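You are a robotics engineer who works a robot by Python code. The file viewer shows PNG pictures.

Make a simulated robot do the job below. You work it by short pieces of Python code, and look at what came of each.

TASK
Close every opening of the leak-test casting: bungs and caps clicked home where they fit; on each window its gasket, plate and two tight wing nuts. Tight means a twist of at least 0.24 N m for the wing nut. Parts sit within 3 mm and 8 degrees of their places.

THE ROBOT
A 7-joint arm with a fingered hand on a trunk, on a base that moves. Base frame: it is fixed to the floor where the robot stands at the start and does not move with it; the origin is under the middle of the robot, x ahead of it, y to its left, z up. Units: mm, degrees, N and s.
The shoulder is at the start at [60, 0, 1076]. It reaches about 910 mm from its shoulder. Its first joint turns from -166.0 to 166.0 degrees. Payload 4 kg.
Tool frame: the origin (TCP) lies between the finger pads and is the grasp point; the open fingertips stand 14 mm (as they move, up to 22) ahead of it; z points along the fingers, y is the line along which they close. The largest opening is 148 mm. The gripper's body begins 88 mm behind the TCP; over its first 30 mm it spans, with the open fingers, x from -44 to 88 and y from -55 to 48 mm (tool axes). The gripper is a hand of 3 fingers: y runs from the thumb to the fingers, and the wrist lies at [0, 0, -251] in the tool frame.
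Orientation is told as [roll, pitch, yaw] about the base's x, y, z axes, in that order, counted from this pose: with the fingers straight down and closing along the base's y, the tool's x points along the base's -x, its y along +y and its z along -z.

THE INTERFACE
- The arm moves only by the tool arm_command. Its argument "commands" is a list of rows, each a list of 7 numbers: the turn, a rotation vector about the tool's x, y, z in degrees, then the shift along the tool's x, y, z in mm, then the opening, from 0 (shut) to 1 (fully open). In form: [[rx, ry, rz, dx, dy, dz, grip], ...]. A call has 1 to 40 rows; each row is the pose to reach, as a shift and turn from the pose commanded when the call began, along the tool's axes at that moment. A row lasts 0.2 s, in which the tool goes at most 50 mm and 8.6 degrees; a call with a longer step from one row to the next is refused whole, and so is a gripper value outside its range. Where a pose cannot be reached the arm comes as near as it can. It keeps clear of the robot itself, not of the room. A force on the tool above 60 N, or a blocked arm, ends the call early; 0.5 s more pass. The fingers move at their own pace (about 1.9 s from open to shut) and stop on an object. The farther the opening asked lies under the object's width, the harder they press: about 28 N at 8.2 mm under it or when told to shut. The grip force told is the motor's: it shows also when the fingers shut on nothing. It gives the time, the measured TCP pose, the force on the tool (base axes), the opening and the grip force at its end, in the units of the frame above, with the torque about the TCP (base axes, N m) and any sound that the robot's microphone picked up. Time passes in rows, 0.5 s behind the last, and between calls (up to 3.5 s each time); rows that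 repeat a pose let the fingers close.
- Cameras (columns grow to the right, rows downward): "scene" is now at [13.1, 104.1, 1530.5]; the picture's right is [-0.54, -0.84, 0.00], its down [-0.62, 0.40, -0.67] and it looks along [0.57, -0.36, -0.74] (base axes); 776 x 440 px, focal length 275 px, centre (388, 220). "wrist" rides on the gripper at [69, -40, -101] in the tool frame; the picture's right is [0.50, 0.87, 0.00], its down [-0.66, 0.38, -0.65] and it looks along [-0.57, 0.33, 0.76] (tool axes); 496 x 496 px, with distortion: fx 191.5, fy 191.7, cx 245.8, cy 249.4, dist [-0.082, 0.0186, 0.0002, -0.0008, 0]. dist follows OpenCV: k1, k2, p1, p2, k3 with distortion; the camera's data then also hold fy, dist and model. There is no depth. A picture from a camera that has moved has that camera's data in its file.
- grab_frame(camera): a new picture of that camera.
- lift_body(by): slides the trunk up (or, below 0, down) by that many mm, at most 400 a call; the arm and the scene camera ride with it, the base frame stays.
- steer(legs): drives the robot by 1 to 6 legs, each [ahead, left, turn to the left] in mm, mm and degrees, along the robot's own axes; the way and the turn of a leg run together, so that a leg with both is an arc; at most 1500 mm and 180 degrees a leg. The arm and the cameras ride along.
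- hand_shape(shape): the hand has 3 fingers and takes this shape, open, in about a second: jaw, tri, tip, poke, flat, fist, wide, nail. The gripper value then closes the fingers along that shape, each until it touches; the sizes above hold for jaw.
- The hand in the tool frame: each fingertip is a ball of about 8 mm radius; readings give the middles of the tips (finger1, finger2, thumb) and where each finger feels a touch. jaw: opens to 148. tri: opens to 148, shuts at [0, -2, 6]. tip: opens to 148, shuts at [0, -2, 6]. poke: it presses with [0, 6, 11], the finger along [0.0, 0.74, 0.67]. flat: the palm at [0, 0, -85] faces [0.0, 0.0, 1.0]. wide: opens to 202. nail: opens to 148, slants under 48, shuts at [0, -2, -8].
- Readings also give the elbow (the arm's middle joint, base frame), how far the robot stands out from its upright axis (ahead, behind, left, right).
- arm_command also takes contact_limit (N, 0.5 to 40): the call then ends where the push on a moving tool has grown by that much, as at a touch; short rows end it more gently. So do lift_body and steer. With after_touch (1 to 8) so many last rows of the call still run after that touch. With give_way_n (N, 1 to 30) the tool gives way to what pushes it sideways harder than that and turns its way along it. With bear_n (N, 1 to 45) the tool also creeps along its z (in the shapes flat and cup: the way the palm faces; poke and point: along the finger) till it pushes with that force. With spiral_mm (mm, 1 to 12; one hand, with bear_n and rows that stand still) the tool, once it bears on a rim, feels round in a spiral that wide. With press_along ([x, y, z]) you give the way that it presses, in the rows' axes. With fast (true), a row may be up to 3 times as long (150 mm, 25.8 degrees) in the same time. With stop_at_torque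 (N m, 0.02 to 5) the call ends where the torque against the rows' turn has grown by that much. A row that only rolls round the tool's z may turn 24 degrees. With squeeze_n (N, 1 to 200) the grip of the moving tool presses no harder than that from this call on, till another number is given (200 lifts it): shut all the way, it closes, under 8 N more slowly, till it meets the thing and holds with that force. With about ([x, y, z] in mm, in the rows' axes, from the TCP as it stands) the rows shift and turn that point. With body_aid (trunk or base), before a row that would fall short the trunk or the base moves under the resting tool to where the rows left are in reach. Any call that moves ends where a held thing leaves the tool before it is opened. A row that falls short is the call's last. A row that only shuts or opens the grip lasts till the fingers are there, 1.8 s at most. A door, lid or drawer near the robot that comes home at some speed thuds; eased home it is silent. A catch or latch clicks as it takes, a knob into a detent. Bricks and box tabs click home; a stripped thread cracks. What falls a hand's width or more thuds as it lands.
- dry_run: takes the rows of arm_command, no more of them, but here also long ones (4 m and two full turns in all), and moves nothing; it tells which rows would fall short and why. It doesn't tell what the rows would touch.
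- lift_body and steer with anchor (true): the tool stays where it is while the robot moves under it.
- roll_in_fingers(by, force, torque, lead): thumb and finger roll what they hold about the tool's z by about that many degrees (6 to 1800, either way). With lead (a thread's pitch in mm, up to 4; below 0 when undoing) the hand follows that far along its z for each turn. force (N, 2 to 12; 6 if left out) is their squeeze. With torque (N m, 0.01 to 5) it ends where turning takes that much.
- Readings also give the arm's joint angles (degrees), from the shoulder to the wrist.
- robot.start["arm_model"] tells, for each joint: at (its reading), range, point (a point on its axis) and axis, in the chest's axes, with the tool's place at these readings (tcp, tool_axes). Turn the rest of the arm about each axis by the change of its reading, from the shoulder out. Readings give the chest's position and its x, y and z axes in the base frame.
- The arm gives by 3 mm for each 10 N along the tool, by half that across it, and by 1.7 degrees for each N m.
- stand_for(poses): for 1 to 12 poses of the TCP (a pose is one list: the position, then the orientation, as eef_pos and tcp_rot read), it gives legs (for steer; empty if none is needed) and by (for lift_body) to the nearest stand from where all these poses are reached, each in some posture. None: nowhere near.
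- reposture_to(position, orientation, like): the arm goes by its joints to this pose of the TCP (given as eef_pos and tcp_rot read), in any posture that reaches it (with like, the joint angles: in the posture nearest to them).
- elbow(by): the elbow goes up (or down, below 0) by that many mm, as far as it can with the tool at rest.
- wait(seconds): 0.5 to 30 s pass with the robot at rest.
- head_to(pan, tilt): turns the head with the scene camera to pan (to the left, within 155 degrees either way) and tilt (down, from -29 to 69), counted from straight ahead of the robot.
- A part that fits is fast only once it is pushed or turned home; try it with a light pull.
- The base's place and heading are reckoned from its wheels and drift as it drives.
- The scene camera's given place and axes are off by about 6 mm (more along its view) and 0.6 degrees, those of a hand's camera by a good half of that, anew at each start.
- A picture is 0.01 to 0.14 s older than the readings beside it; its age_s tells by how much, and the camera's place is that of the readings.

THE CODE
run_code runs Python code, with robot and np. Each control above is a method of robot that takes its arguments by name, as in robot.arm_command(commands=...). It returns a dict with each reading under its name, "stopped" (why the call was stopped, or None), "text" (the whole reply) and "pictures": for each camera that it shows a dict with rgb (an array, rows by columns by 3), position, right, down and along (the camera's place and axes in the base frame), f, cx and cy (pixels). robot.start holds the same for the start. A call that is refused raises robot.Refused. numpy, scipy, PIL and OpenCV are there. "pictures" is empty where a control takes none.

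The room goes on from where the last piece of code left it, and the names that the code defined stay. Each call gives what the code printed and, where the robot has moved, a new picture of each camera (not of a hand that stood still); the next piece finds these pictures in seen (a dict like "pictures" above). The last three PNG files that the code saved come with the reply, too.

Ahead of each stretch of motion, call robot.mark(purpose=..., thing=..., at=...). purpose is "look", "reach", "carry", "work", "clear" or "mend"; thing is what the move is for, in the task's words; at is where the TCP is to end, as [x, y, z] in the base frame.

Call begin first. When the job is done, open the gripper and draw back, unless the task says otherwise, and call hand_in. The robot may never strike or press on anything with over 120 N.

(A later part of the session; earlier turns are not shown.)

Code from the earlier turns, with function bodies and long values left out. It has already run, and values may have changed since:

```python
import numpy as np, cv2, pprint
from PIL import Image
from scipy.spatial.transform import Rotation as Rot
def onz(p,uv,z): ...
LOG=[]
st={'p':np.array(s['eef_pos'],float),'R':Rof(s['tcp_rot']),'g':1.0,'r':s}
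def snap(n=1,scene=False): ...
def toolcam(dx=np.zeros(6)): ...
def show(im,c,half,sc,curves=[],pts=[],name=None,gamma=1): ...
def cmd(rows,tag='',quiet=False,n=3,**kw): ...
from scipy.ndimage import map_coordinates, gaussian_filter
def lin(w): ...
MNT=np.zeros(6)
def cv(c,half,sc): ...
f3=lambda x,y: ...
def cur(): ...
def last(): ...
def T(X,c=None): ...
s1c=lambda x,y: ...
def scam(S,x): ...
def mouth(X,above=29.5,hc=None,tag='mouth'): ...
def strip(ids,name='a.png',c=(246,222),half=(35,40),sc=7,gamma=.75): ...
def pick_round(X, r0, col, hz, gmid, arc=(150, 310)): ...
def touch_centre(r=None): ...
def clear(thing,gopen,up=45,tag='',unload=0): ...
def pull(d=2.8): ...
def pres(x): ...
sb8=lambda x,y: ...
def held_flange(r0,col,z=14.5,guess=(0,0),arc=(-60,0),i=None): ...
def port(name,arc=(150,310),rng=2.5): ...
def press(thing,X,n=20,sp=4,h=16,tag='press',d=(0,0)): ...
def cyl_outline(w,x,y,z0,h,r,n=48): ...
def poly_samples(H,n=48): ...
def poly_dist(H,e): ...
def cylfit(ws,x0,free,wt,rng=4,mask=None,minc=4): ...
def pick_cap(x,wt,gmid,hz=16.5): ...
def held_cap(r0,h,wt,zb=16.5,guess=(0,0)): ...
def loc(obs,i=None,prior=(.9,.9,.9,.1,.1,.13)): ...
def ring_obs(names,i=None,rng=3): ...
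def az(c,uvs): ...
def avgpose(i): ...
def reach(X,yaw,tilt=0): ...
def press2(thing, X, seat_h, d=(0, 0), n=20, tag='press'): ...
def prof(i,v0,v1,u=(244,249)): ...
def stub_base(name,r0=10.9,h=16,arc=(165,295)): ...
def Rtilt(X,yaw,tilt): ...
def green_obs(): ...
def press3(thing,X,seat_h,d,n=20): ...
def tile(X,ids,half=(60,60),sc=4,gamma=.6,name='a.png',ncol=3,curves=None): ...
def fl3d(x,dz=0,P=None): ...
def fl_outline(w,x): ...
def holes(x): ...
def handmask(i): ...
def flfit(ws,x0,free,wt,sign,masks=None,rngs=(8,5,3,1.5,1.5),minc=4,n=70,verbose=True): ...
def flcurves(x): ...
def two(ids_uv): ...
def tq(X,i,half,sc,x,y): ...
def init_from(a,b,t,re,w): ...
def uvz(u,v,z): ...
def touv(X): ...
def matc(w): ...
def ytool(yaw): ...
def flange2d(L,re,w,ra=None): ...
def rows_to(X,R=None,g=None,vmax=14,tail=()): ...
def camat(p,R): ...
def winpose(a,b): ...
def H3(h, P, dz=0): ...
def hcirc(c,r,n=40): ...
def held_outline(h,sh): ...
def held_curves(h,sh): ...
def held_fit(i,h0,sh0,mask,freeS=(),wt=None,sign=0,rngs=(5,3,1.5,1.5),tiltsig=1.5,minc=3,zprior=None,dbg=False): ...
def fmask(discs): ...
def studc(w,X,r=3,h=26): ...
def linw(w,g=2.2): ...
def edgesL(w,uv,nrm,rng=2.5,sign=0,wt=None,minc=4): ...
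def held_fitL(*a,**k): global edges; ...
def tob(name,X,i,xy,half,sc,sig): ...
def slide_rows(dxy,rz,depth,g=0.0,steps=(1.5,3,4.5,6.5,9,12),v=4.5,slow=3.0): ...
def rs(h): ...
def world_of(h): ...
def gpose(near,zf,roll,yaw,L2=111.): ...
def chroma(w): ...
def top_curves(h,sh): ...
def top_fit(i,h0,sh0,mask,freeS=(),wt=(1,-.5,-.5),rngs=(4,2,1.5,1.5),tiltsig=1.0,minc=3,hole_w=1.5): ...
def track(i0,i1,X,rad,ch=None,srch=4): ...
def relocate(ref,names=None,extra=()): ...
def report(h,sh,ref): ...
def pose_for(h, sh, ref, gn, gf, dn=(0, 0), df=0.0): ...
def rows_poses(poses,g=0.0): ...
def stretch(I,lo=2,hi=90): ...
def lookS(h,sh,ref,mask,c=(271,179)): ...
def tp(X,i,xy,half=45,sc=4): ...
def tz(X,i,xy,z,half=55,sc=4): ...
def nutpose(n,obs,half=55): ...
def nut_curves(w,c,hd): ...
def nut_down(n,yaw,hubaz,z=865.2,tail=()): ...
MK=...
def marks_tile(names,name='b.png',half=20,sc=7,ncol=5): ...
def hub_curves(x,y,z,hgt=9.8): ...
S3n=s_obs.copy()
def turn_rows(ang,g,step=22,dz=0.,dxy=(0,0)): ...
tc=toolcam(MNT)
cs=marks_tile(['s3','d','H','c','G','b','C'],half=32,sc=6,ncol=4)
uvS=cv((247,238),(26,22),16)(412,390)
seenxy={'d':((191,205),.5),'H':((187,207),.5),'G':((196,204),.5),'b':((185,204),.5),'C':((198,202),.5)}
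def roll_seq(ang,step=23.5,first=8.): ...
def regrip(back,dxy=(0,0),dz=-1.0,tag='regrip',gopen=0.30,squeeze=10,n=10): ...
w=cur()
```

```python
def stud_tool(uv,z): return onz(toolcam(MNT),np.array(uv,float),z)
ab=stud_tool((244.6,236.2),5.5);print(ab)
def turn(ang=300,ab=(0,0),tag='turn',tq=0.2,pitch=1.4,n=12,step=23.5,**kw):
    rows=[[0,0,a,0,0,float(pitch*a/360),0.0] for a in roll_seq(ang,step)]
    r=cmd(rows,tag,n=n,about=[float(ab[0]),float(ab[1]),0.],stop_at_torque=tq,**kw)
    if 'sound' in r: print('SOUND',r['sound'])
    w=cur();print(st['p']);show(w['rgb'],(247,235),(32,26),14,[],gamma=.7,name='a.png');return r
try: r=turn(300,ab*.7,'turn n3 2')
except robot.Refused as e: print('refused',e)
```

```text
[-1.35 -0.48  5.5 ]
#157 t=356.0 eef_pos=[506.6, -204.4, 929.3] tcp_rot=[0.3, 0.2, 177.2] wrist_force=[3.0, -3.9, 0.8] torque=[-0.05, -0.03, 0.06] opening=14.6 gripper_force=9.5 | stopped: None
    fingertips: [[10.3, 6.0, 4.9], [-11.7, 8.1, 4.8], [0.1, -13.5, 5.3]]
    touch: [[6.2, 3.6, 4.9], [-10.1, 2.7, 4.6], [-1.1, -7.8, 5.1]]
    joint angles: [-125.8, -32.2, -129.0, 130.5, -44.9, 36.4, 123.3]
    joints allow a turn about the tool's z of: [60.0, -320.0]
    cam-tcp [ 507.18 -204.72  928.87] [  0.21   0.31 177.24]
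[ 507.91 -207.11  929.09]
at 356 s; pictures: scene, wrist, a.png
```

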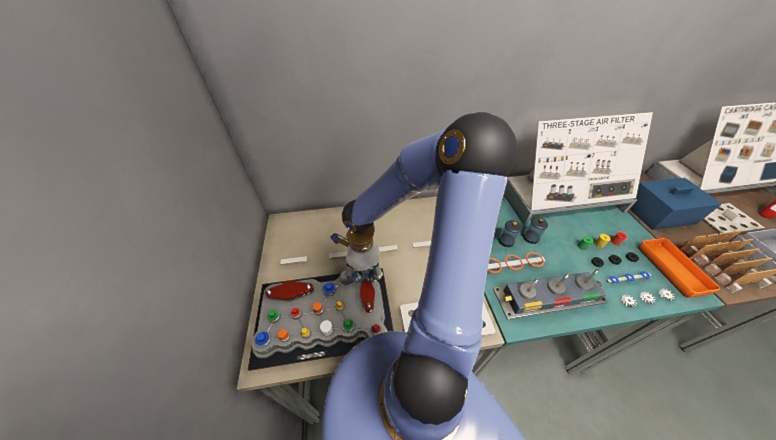

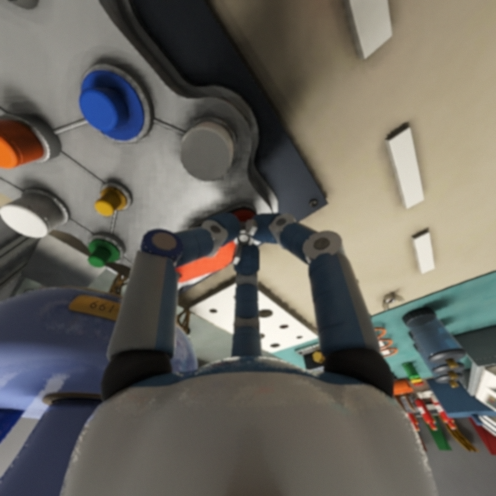

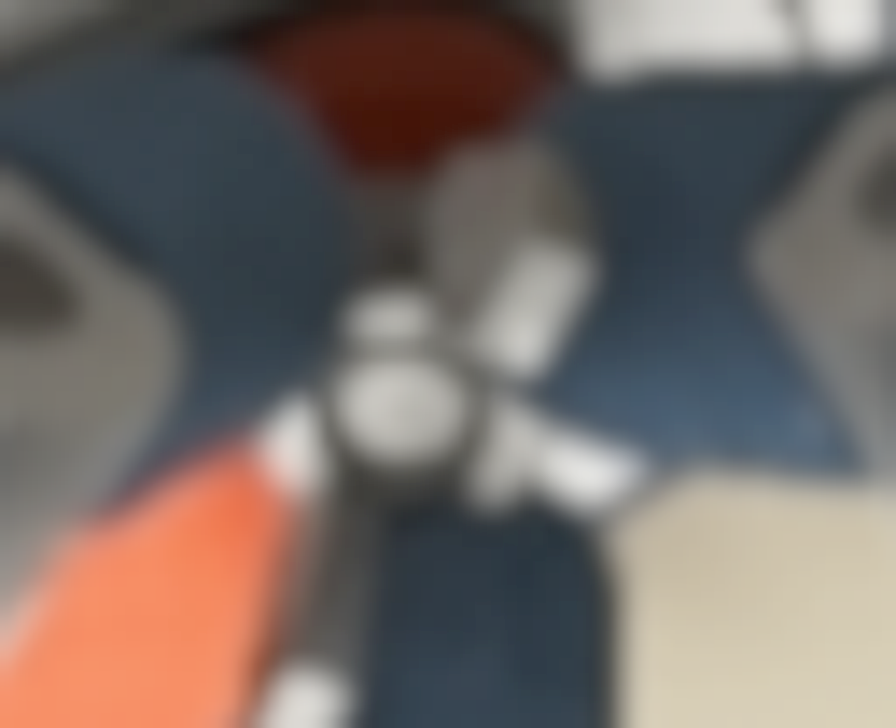

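```python
cur()
d=st['R'].T@np.array([0.3,-0.7,0])+np.r_[ab[:2]*.7,0];print(d)
r=regrip(304,dxy=d[:2],dz=0.0,tag='regrip n3 2',squeeze=12)
A=show(cur()['rgb'],(247,235),(32,26),12,[],gamma=.7)
r=turn(300,(0,0),'turn n3 3',pitch=1.25)
B=show(cur()['rgb'],(247,235),(32,26),12,[],gamma=.7);Image.fromarray(np.hstack([A,B])).save('a.png')
```

```text
[-0.61  0.34  0.  ]
#158 t=363.0 eef_pos=[506.4, -202.5, 930.6] tcp_rot=[0.2, -0.1, 121.7] wrist_force=[2.4, 2.8, 1.1] torque=[0.04, -0.05, 0.02] opening=8.3 gripper_force=0.1 | stopped: None
    fingertips: [[13.7, 7.7, 7.1], [-12.8, 6.6, 6.1], [-0.2, -13.4, 8.6]]
    touch: [[8.1, 4.8, 7.3], [-6.7, 7.8, 6.2], [5.7, -9.9, 8.5]]
    joint angles: [-107.0, -68.3, -95.9, 130.4, -76.5, 71.9, -157.7]
    joints allow a turn about the tool's z of: [360.0, -10.0]
    cam-tcp [ 503.93 -203.28  928.61] [  0.08  -0.04 121.57]
#159 t=366.4 eef_pos=[505.2, -200.9, 927.4] tcp_rot=[-0.2, 0.0, -178.5] wrist_force=[-2.9, 1.9, -0.3] torque=[0.01, 0.02, 0.04] opening=8.9 gripper_force=12.5 | stopped: None
    fingertips: [[11.9, 5.4, 6.0], [-12.4, 6.8, 5.4], [0.2, -10.1, 6.9]]
    touch: [[7.2, 6.4, 6.1], [-6.8, 4.3, 4.6], [-0.4, -6.1, 6.3]]
    joint angles: [-126.0, -32.5, -129.2, 130.5, -44.3, 36.3, 118.5]
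    joints allow a turn about the tool's z of: [60.0, -310.0]
    cam-tcp [ 504.83 -202.69  926.29] [  -0.2    -0.11 -178.56]
[ 506.05 -204.33  926.85]
at 366 s; pictures: scene, wrist, a.png
```

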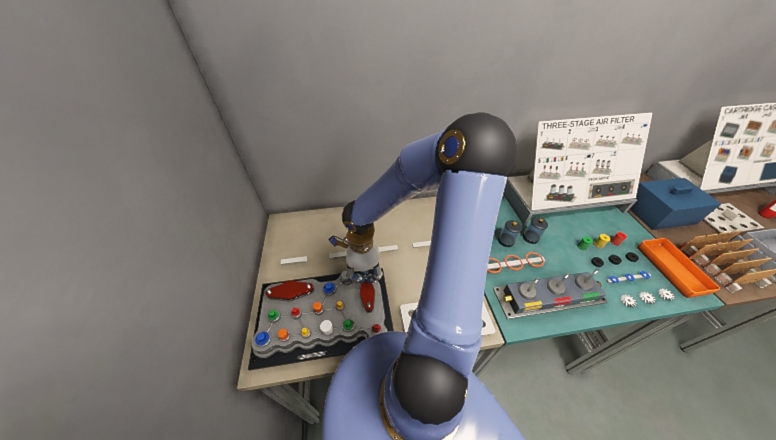

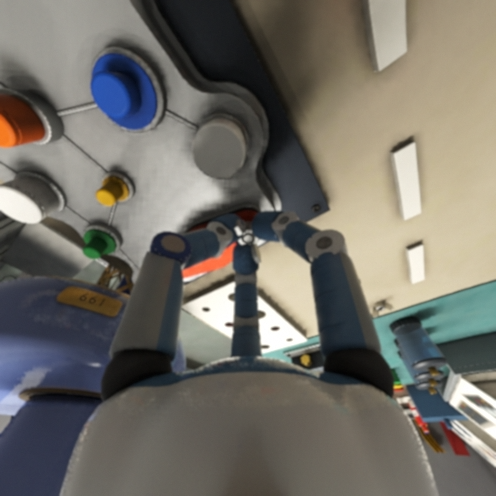

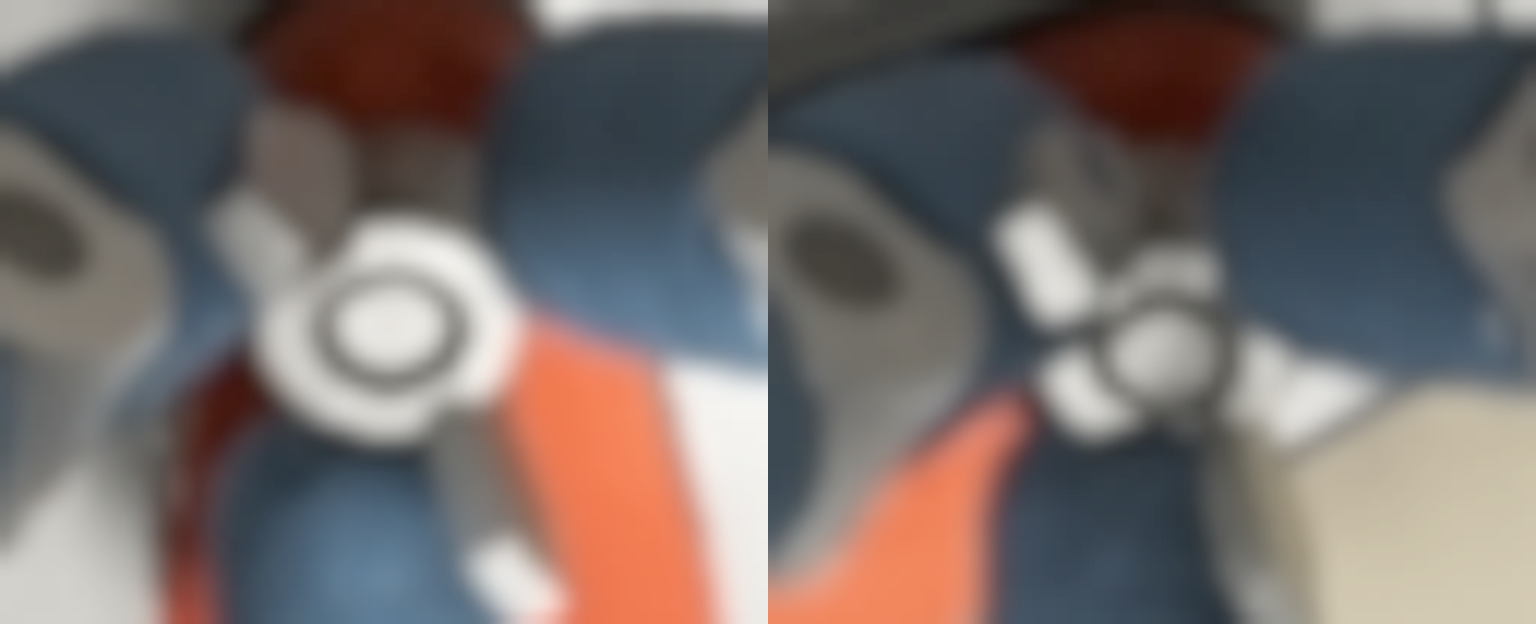

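```python
def regrip(back,dxy=(0,0),dz=0.0,tag='regrip',gopen=0.30,squeeze=12,n=10):
    rows=[[0,0,0,0,0,0,gopen]]+[[0,0,a,float(dxy[0]),float(dxy[1]),float(dz),gopen] for a in roll_seq(-back)]
    rows+=[rows[-1][:6]+[0.10],rows[-1][:6]+[0.0]]
    return cmd(rows,tag,n=n,squeeze_n=squeeze)
cur()
d=st['R'].T@np.array([-0.1,0.6,0])
r=regrip(302,dxy=d[:2],dz=0.3,tag='regrip n3 3',squeeze=12,n=20)
A=show(LOG[158]['w']['rgb'],(247,235),(32,26),12,[],gamma=1)
B=show(cur()['rgb'],(247,235),(32,26),12,[],gamma=1);Image.fromarray(np.hstack([A,B])).save('a.png');print(st['p'])
```

```text
#160 t=372.9 eef_pos=[505.0, -205.0, 926.3] tcp_rot=[0.2, 0.0, 123.5] wrist_force=[2.0, -1.8, -0.1] torque=[0.0, -0.05, 0.01] opening=20.0 gripper_force=11.8 | stopped: None
    mean force: [2.32, -1.96, -0.27]
    fingertips: [[12.1, 5.4, 4.7], [-11.9, 7.0, 4.2], [-0.6, -14.2, 4.1]]
    touch: [[7.0, 5.4, 4.4], [-6.9, 4.7, 3.8], [-4.8, -11.1, 4.1]]
    joint angles: [-107.1, -68.2, -96.5, 130.5, -76.9, 71.5, -159.3]
    joints allow a turn about the tool's z of: [360.0, -10.0]
    cam-tcp [ 504.29 -202.99  925.39] [  0.06   0.13 123.34]
[ 505.67 -206.53  925.85]
at 373 s; pictures: scene, wrist, a.png
```

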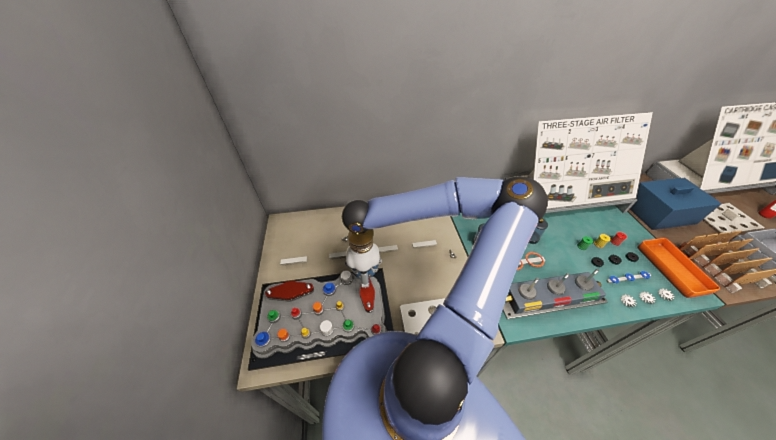

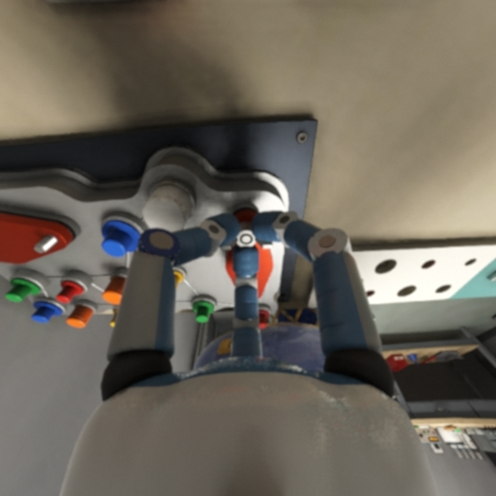

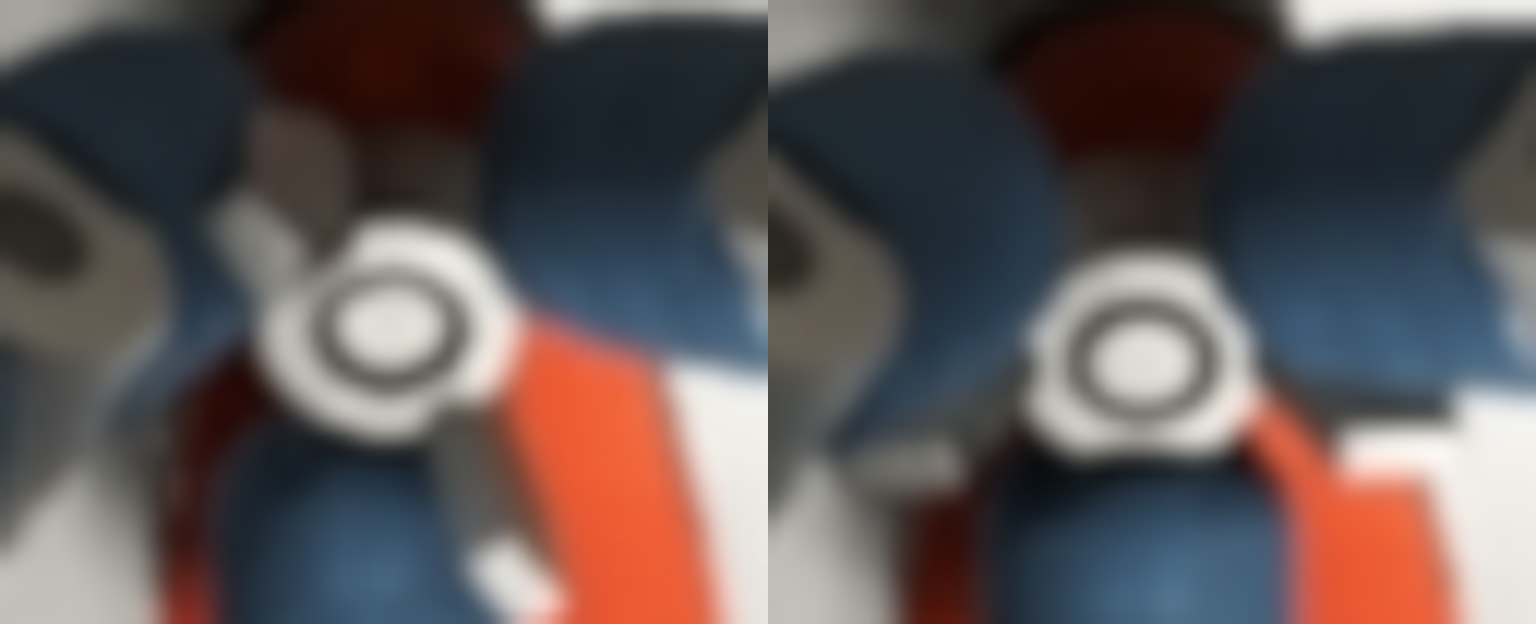

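```python
import matplotlib;matplotlib.use('Agg');import matplotlib.pyplot as plt
snap(30)
for i in range(154,161): print(i,[l for l in LOG[i]['r']['text'].split('\n') if 'sound' in l or 'heard' in l or 'crack' in l],[k for k in LOG[i]['r'] if k not in LOG[106]['r']])
fig,ax=plt.subplots(2,1,figsize=(13,10))
for i,x in[(154,248.6),(156,244.6),(158,247.0),(160,245.8)]:
    im=linw(LOG[i]['w'])['rgb'];ys=np.arange(200,252,.1)
    g=map_coordinates(im[...,1],[ys,ys*0+x],order=3);rr=map_coordinates(im[...,0],[ys,ys*0+x],order=3)
    ax[0].plot(ys,g,label=str(i));ax[1].plot(ys,(rr/255).clip(1e-5)**(1/2.2)*255,label=str(i))
for a in ax: a.legend();a.grid();a.set_xticks(np.arange(200,252,2))
plt.savefig('a.png');plt.close()
w=cur();print(T(S3n))
show(w['rgb'],(247,240),(50,50),9,[],gamma=.45,name='b.png');
```

```text
Traceback (most recent call last):
  File "code163", line 1, in <module>
    import matplotlib;matplotlib.use('Agg');import matplotlib.pyplot as plt
    ^^^^^^^^^^^^^^^^^
ModuleNotFoundError: No module named 'matplotlib'
at 373 s; pictures: none, as the robot has not moved
```

```python
snap(30)
for i in range(154,161): print(i,[l for l in LOG[i]['r']['text'].split('\n') if 'sound' in l or 'heard' in l or 'crack' in l],[k for k in LOG[i]['r'] if k not in LOG[106]['r']])
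def profplot(items,name='a.png',y0=204,y1=252):
    Wd=1400;Hh=220;I=np.full((Hh*len(items),Wd,3),255,np.uint8);ys=np.arange(y0,y1,.1);X=lambda y:((y-y0)/(y1-y0)*Wd)
    for k,(i,x) in enumerate(items):
        im=LOG[i]['w']['rgb'].astype(float)
        for y in range(y0,y1,2): cv2.line(I,(int(X(y)),k*Hh),(int(X(y)),(k+1)*Hh),(220,220,220),1);cv2.putText(I,str(y),(int(X(y))-14,(k+1)*Hh-3),0,.42,(0,0,0),1)
        gl=map_coordinates(255*(im[...,1]/255)**2.2,[ys,ys*0+x],order=3);rr=map_coordinates(im[...,0],[ys,ys*0+x],order=3);gg=map_coordinates(im[...,1],[ys,ys*0+x],order=3)
        for v,col in((gl/gl.max(),(0,0,0)),(rr/255*2,(255,0,0)),(gg/255*2,(0,160,0))):
            cv2.polylines(I,[np.c_[X(ys),(k+1)*Hh-18-np.clip(v,0,1)*(Hh-25)].astype(np.int32)],False,col,1,cv2.LINE_AA)
        cv2.putText(I,str(i),(5,k*Hh+20),0,.7,(0,0,255),2)
        d=np.gradient(gl,ys);pk=[(round(ys[j],1),'+' if d[j]>0 else '-') for j in range(1,len(ys)-1) if abs(d[j])>abs(d[j-1]) and abs(d[j])>=abs(d[j+1]) and abs(d[j])>.08*gl.max()];print(i,pk)
    Image.fromarray(I).save(name)
profplot([(154,247.6),(156,244.6),(158,247.0),(160,245.8)])
w=cur();print(T(S3n))
show(w['rgb'],(247,240),(50,50),9,[],gamma=.45,name='b.png');
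```

```text
154 [] ['touch', 'stopped in row 8']
155 [] ['touch']
156 [] ['touch']
157 [] ['touch']
158 [] ['touch']
159 [] ['touch']
160 [] ['mean force', 'touch']
154 [(np.float64(231.0), '+'), (np.float64(234.1), '+'), (np.float64(239.6), '-'), (np.float64(243.0), '+'), (np.float64(245.0), '-')]
156 [(np.float64(228.8), '+'), (np.float64(231.5), '-'), (np.float64(233.7), '+'), (np.float64(238.9), '-'), (np.float64(242.3), '+'), (np.float64(244.6), '-')]
158 [(np.float64(227.6), '+'), (np.float64(230.5), '-'), (np.float64(232.8), '+'), (np.float64(238.8), '-'), (np.float64(241.7), '+'), (np.float64(244.5), '-')]
160 [(np.float64(230.3), '+'), (np.float64(233.0), '-'), (np.float64(235.6), '+'), (np.float64(241.6), '-'), (np.float64(243.8), '+'), (np.float64(245.8), '-')]
[ 0.42 -0.61  2.44]
at 373 s; pictures: a.png, b.png
```

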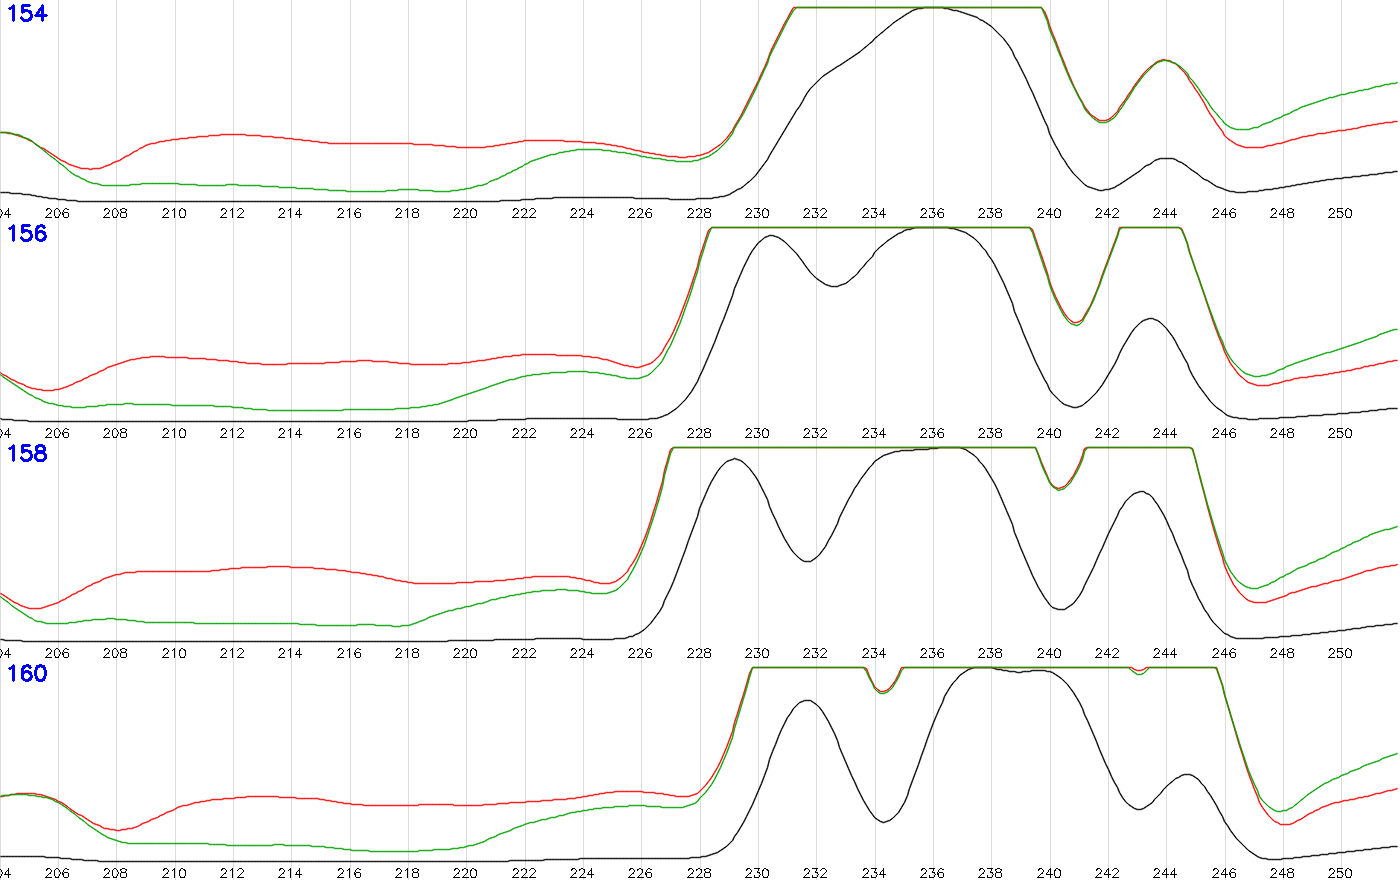

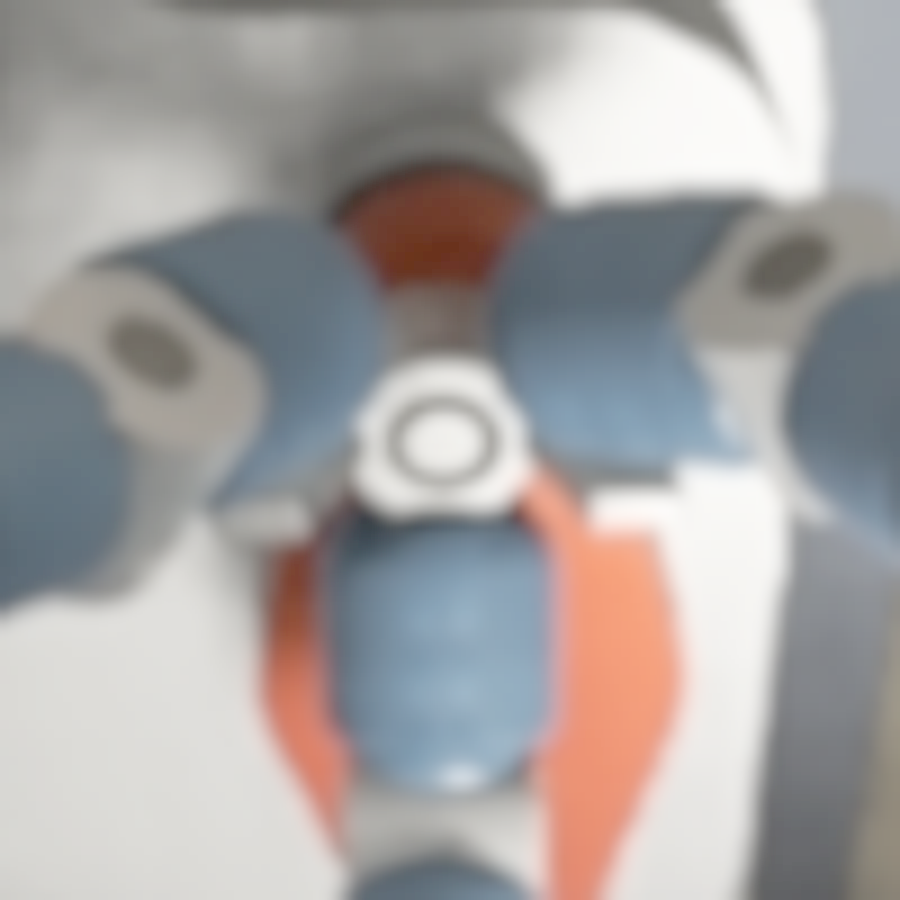

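```python
cur()
r=turn(300,(-0.9,0.2),'turn n3 4',pitch=0.8)
A=show(cur()['rgb'],(247,235),(32,26),12,[],gamma=1)
if r['stopped'] is None:
    d=np.array([-0.9,0.2,0])
    r=regrip(302,dxy=d[:2],dz=-0.6,tag='regrip n3 4',squeeze=12,n=20)
    profplot([(158,247.0),(160,245.8),(last(),246)],'b.png')
B=show(cur()['rgb'],(247,235),(32,26),12,[],gamma=1);Image.fromarray(np.hstack([A,B])).save('a.png');print(st['p'])
```

```text
#161 t=376.4 eef_pos=[505.6, -201.7, 927.1] tcp_rot=[0.0, -0.1, -176.7] wrist_force=[-0.7, -3.2, -0.1] torque=[-0.01, 0.01, 0.05] opening=20.0 gripper_force=12.3 | stopped: None
    fingertips: [[11.2, 7.1, 3.7], [-12.7, 8.4, 3.4], [-0.2, -11.5, 2.3]]
    touch: [[6.7, 6.9, 4.1], [-8.7, 5.8, 4.0], [0.3, -6.5, 4.2]]
    joint angles: [-127.5, -32.0, -130.6, 130.4, -43.8, 35.9, 116.5]
    joints allow a turn about the tool's z of: [70.0, -310.0]
    cam-tcp [ 504.63 -202.23  925.01] [   0.13   -0.18 -176.55]
[ 506.15 -204.5   926.06]
#162 t=382.5 eef_pos=[503.9, -202.1, 927.7] tcp_rot=[0.1, 0.2, 125.5] wrist_force=[-0.9, -1.5, 0.3] torque=[-0.03, 0.0, 0.05] opening=16.3 gripper_force=11.9 | stopped: None
    mean force: [-0.2, -0.77, -0.22]
    fingertips: [[12.0, 8.6, 4.7], [-10.5, 7.5, 3.4], [1.1, -13.0, 4.9]]
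    touch: [[8.0, 4.8, 5.3], [-7.1, 3.1, 3.4], [1.4, -8.3, 5.1]]
    joint angles: [-107.0, -68.2, -96.1, 131.0, -77.1, 71.6, -161.1]
    joints allow a turn about the tool's z of: [360.0, -10.0]
    cam-tcp [ 502.92 -201.83  927.91] [  0.12   0.23 125.51]
158 [(np.float64(227.6), '+'), (np.float64(230.5), '-'), (np.float64(232.8), '+'), (np.float64(238.8), '-'), (np.float64(241.7), '+'), (np.float64(244.5), '-')]
160 [(np.float64(230.3), '+'), (np.float64(233.0), '-'), (np.float64(235.6), '+'), (np.float64(241.6), '-'), (np.float64(243.8), '+'), (np.float64(245.8), '-')]
162 [(np.float64(226.0), '+'), (np.float64(229.3), '-'), (np.float64(232.5), '+'), (np.float64(238.9), '-')]
[ 504.44 -204.5   927.8 ]
at 382 s; pictures: scene, wrist, b.png, a.png
```

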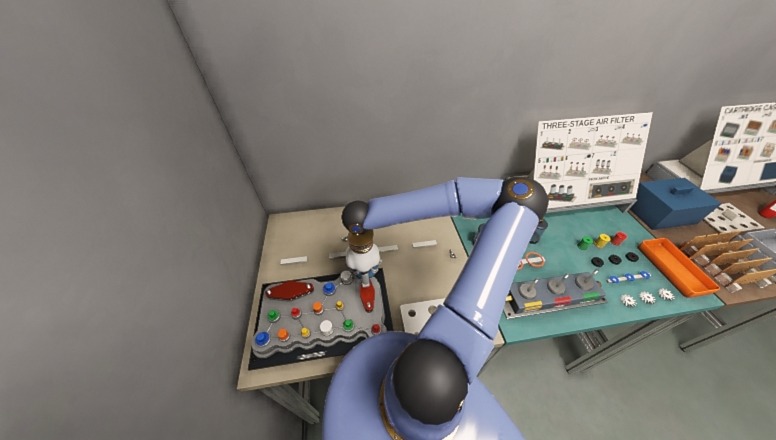

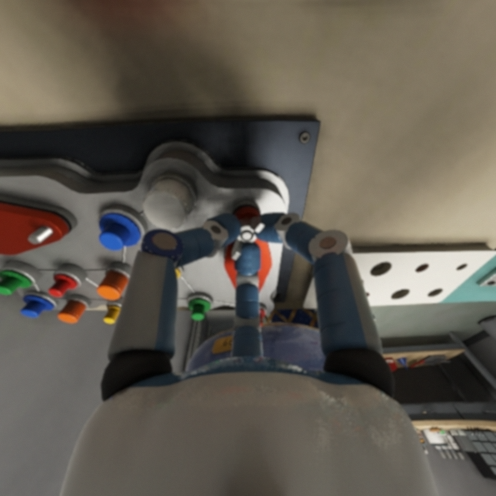

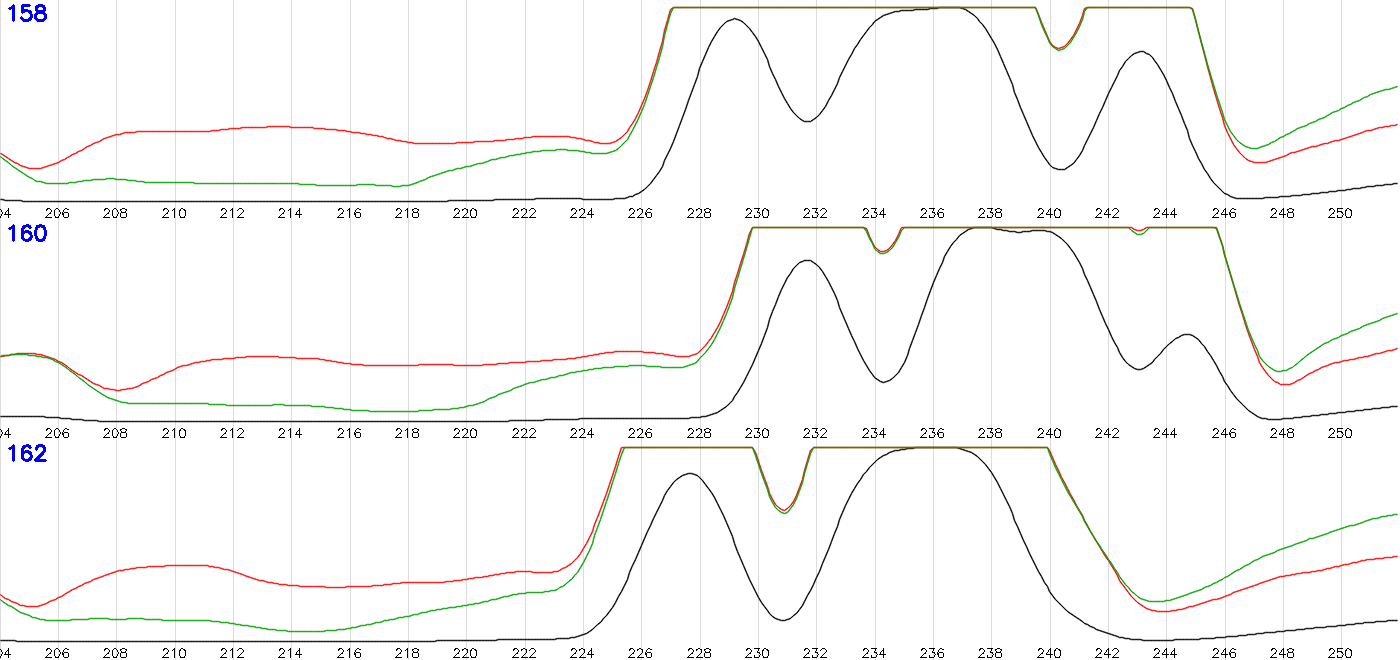

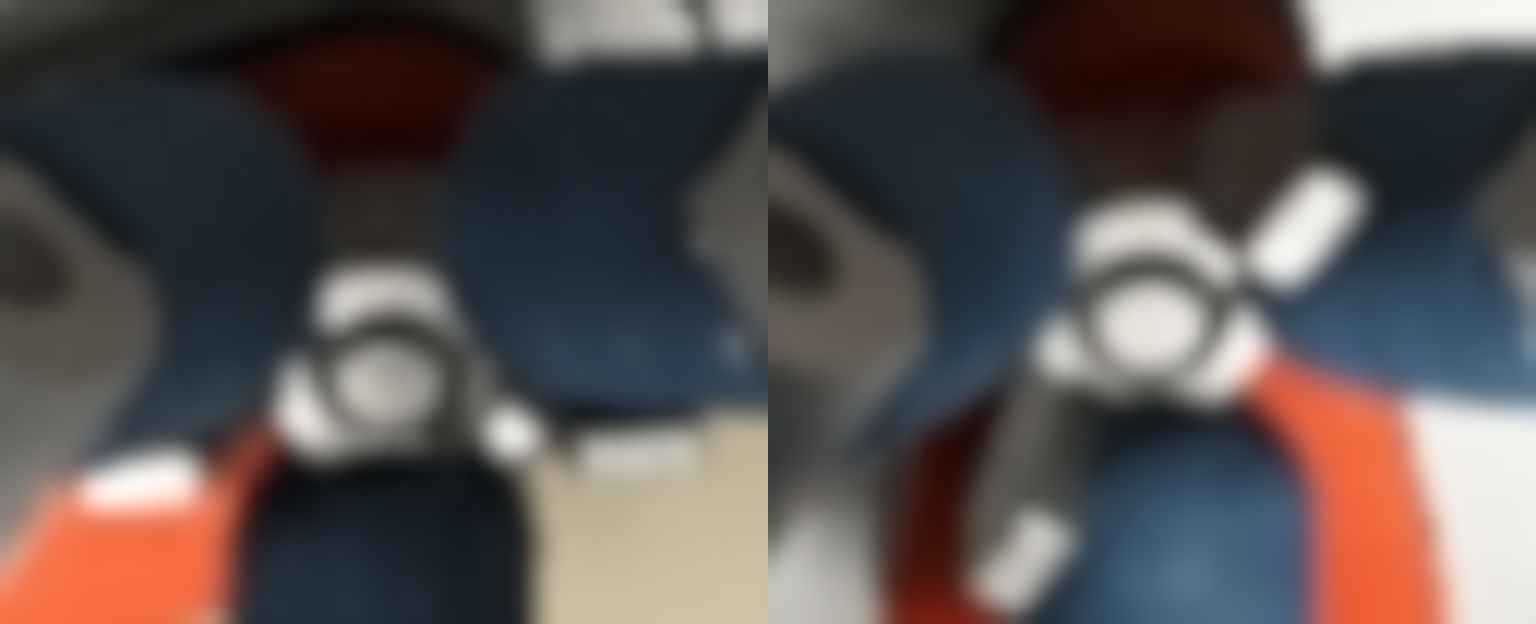

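```python
cur()
r=turn(300,(0,0),'turn n3 5',pitch=1.25)
A=show(cur()['rgb'],(247,235),(32,26),12,[],gamma=1)
if r['stopped'] is None:
    d=st['R'].T@np.array([0,-0.3,0])
    r=regrip(298,dxy=d[:2],dz=0.0,tag='regrip n3 5',squeeze=14,n=20)
    profplot([(160,245.8),(162,246),(last(),246)],'b.png')
B=show(cur()['rgb'],(247,235),(32,26),12,[],gamma=1);Image.fromarray(np.hstack([A,B])).save('a.png');print(st['p'])
```

```text
#163 t=386.0 eef_pos=[506.8, -203.0, 927.7] tcp_rot=[0.4, 0.3, -174.6] wrist_force=[3.6, -4.0, 1.2] torque=[-0.01, -0.01, 0.11] opening=16.9 gripper_force=12.1 | stopped: None
    fingertips: [[10.4, 5.6, 3.6], [-10.8, 10.3, 4.8], [0.0, -11.0, 2.7]]
    touch: [[7.1, 3.3, 5.5], [-11.3, 4.6, 4.5], [-1.0, -7.0, 5.7]]
    joint angles: [-125.7, -32.4, -128.5, 130.7, -45.5, 36.6, 115.9]
    joints allow a turn about the tool's z of: [70.0, -310.0]
    cam-tcp [ 505.49 -202.76  927.18] [   0.41    0.34 -174.52]
[ 507.18 -205.43  927.44]
#164 t=393.0 eef_pos=[503.8, -201.7, 926.3] tcp_rot=[0.1, 0.1, 123.8] wrist_force=[-2.9, 2.7, 1.2] torque=[-0.01, 0.02, 0.09] opening=22.5 gripper_force=6.4 | stopped: None
    mean force: [-2.55, 2.89, 0.79]
    fingertips: [[13.9, 8.4, 4.6], [-10.9, 5.7, 3.6], [-0.1, -14.7, 4.2]]
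    touch: [[8.4, 4.4, 4.7], -, [5.1, -13.1, 3.4]]
    joint angles: [-107.2, -67.7, -96.5, 130.9, -76.7, 71.0, -159.4]
    joints allow a turn about the tool's z of: [360.0, -10.0]
    cam-tcp [ 504.27 -201.41  925.89] [ -0.07   0.21 123.68]
160 [(np.float64(230.3), '+'), (np.float64(233.0), '-'), (np.float64(235.6), '+'), (np.float64(241.6), '-'), (np.float64(243.8), '+'), (np.float64(245.8), '-')]
162 [(np.float64(226.0), '+'), (np.float64(229.3), '-'), (np.float64(232.5), '+'), (np.float64(238.9), '-')]
164 [(np.float64(225.4), '+'), (np.float64(228.6), '-'), (np.float64(233.2), '+'), (np.float64(238.4), '-'), (np.float64(241.6), '-')]
[ 505.07 -204.09  926.1 ]
at 393 s; pictures: scene, wrist, b.png, a.png
```

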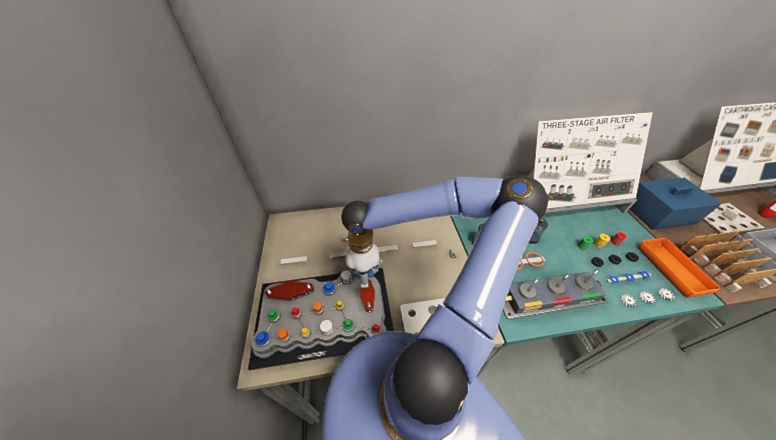

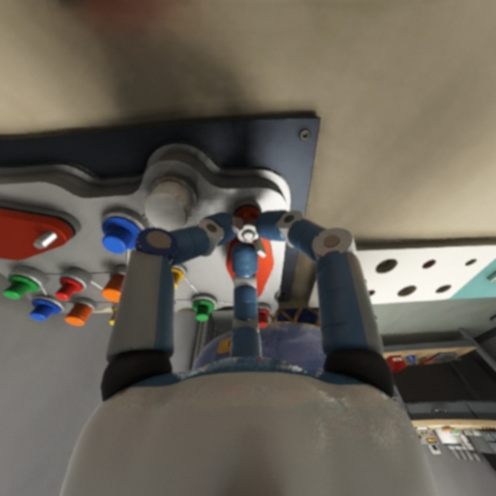

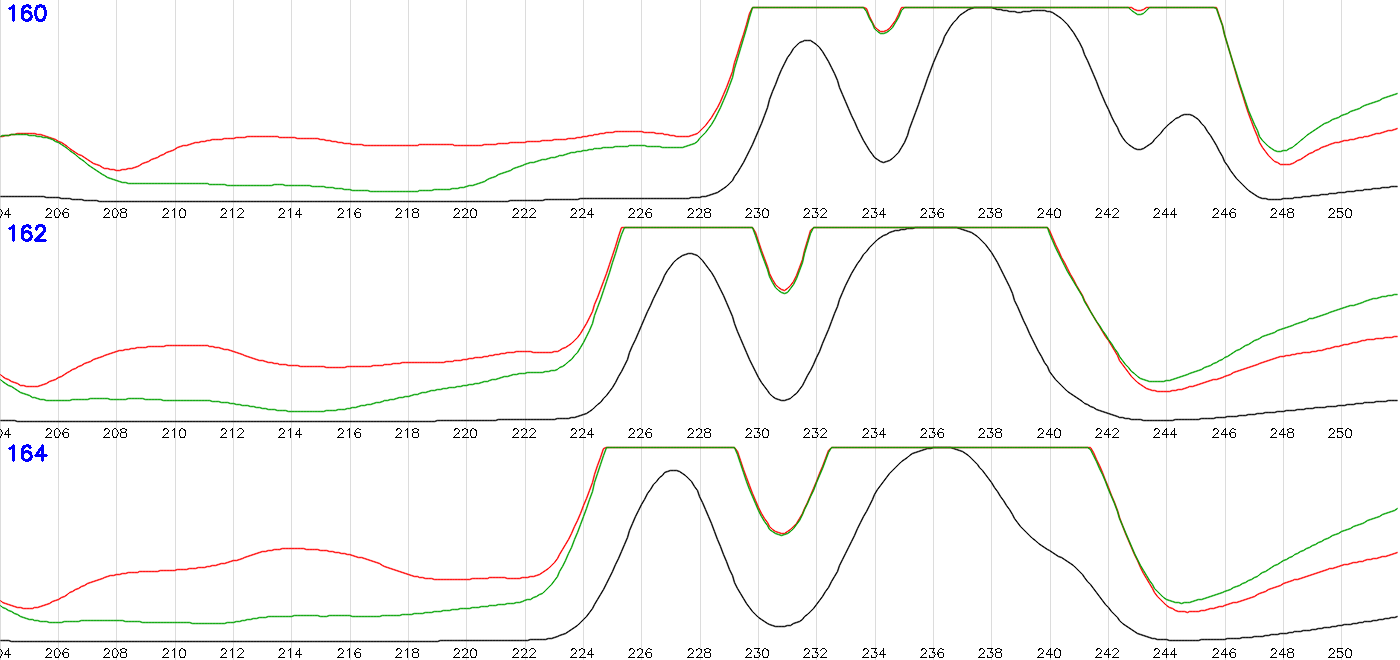

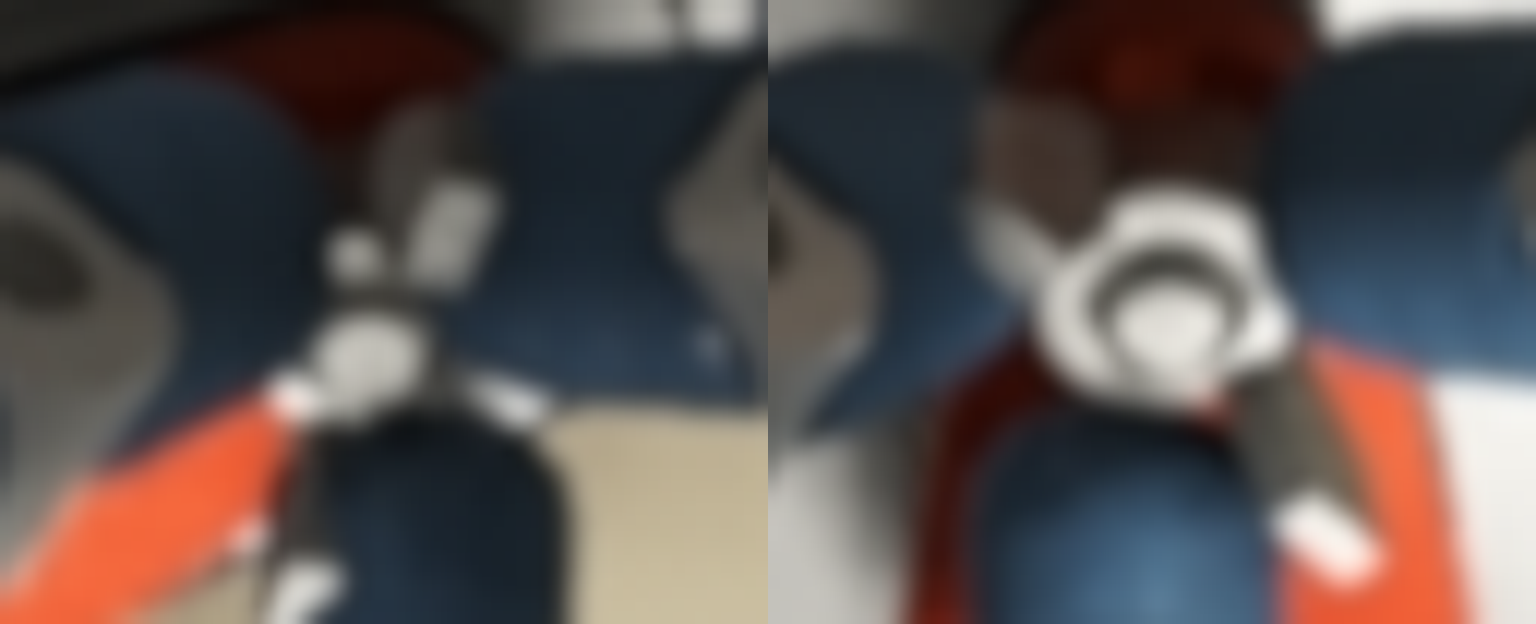

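```python
def tighten(ang,tq,ab=(0,0),step=6,squeeze=24,tag='tighten',dz=0.):
    n=int(round(ang/step));rows=[[0,0,0,0,0,0,0.0]]+[[0,0,float(step*k),0,0,float(dz*k/n),0.0] for k in range(1,n+1)]
    R0=st['R'].copy()
    r=cmd(rows,tag,n=12,about=[float(ab[0]),float(ab[1]),0.],stop_at_torque=tq,squeeze_n=squeeze)
    print([l for l in r['text'].split('\n') if l.split(':')[0] not in LOG[106]['r'] or l.startswith('stopped')])
    w=cur();print('turned',Rot.from_matrix(R0.T@st['R']).as_rotvec(degrees=True));show(w['rgb'],(247,235),(32,26),14,[],gamma=.7,name='a.png');return r
cur()
r=tighten(210,0.25,ab=(0.3,0.5),tag='tighten n3')
```

```text
#165 t=396.5 eef_pos=[507.9, -198.8, 929.0] tcp_rot=[0.1, -0.3, 66.8] wrist_force=[2.8, 3.6, 1.2] torque=[-0.01, 0.09, 0.16] opening=17.4 gripper_force=15.0 | stopped: stopped in row 12: the torque grew by the amount asked; the commanded pose is now the measured one
    fingertips: [[17.6, 6.1, 4.5], [-5.8, 2.4, 0.9], [-0.6, -13.1, 5.2]]
    touch: [[11.9, 4.3, 6.6], [-1.5, 4.0, 8.2], [5.3, -13.6, 2.1]]
    joint angles: [-108.7, -61.3, -99.9, 130.2, -72.6, 64.6, -104.7]
    joints allow a turn about the tool's z of: [310.0, -70.0]
    stopped in row 12: the torque grew by the amount asked; the commanded pose is now the measured one
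    cam-tcp [ 506.75 -197.45  927.76] [ 0.06 -0.1  66.96]
['touch: [[11.9, 4.3, 6.6], [-1.5, 4.0, 8.2], [5.3, -13.6, 2.1]]', 'stopped in row 12: the torque grew by the amount asked; the commanded pose is now the measured one']
turned [-0.04 -0.37 56.86]
at 396 s; pictures: scene, wrist, a.png
```

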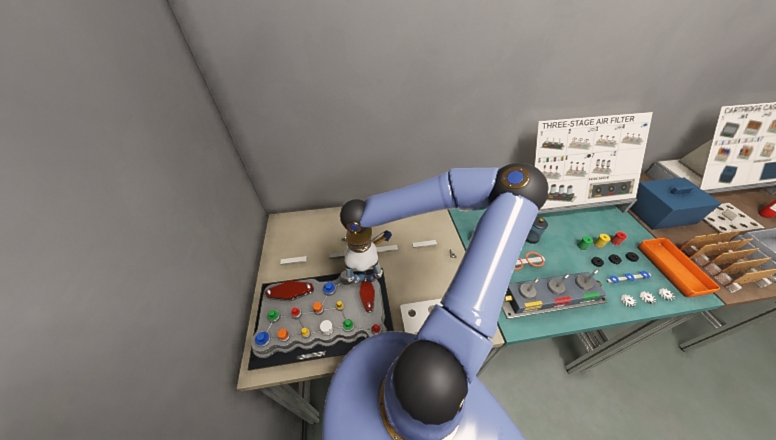

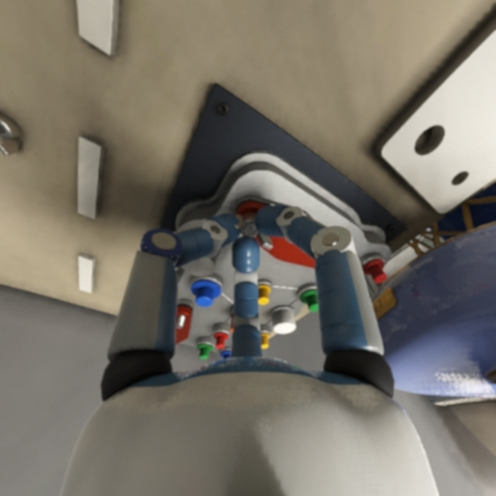

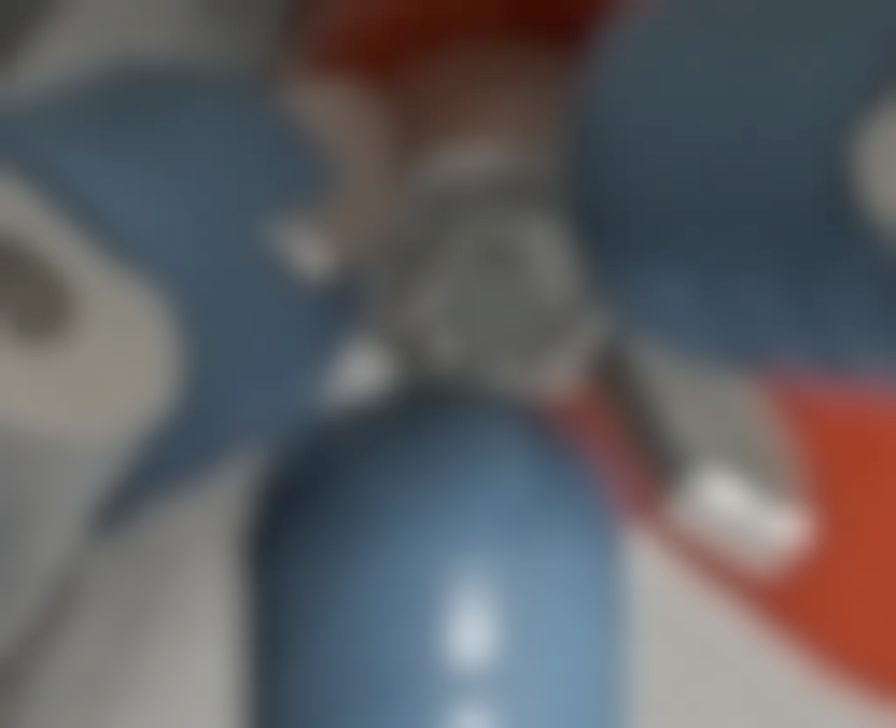

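```python
snap(30);w=cur();tc=toolcam(MNT)
cs=marks_tile(['s3','H','G','b','C','D'],half=24,sc=7,ncol=3)
cvv=cv((247,235),(32,26),14)
zt=st['p'][2]-923.4
for z in(zt,zt-1.5):
    s=onz(tc,cvv(497,305),z);a=onz(tc,cvv(742,520),z-5.2);print('stud',s,'wing',a-s,np.degrees(np.arctan2(*(a-s)[1::-1])))
print(T(S3n))
show(w['rgb'],(250,233),(30,26),15,[],gamma=.6,name='a.png');
```

```text
stud [5.42 0.04 4.98] wing [-2.16 15.9  -5.2 ] 97.73849328930113
stud [ 6.32 -0.54  3.48] wing [-2.08 15.64 -5.2 ] 97.59284655963293
[ 6.2  -0.53  4.96]
at 396 s; pictures: b.png, a.png
```

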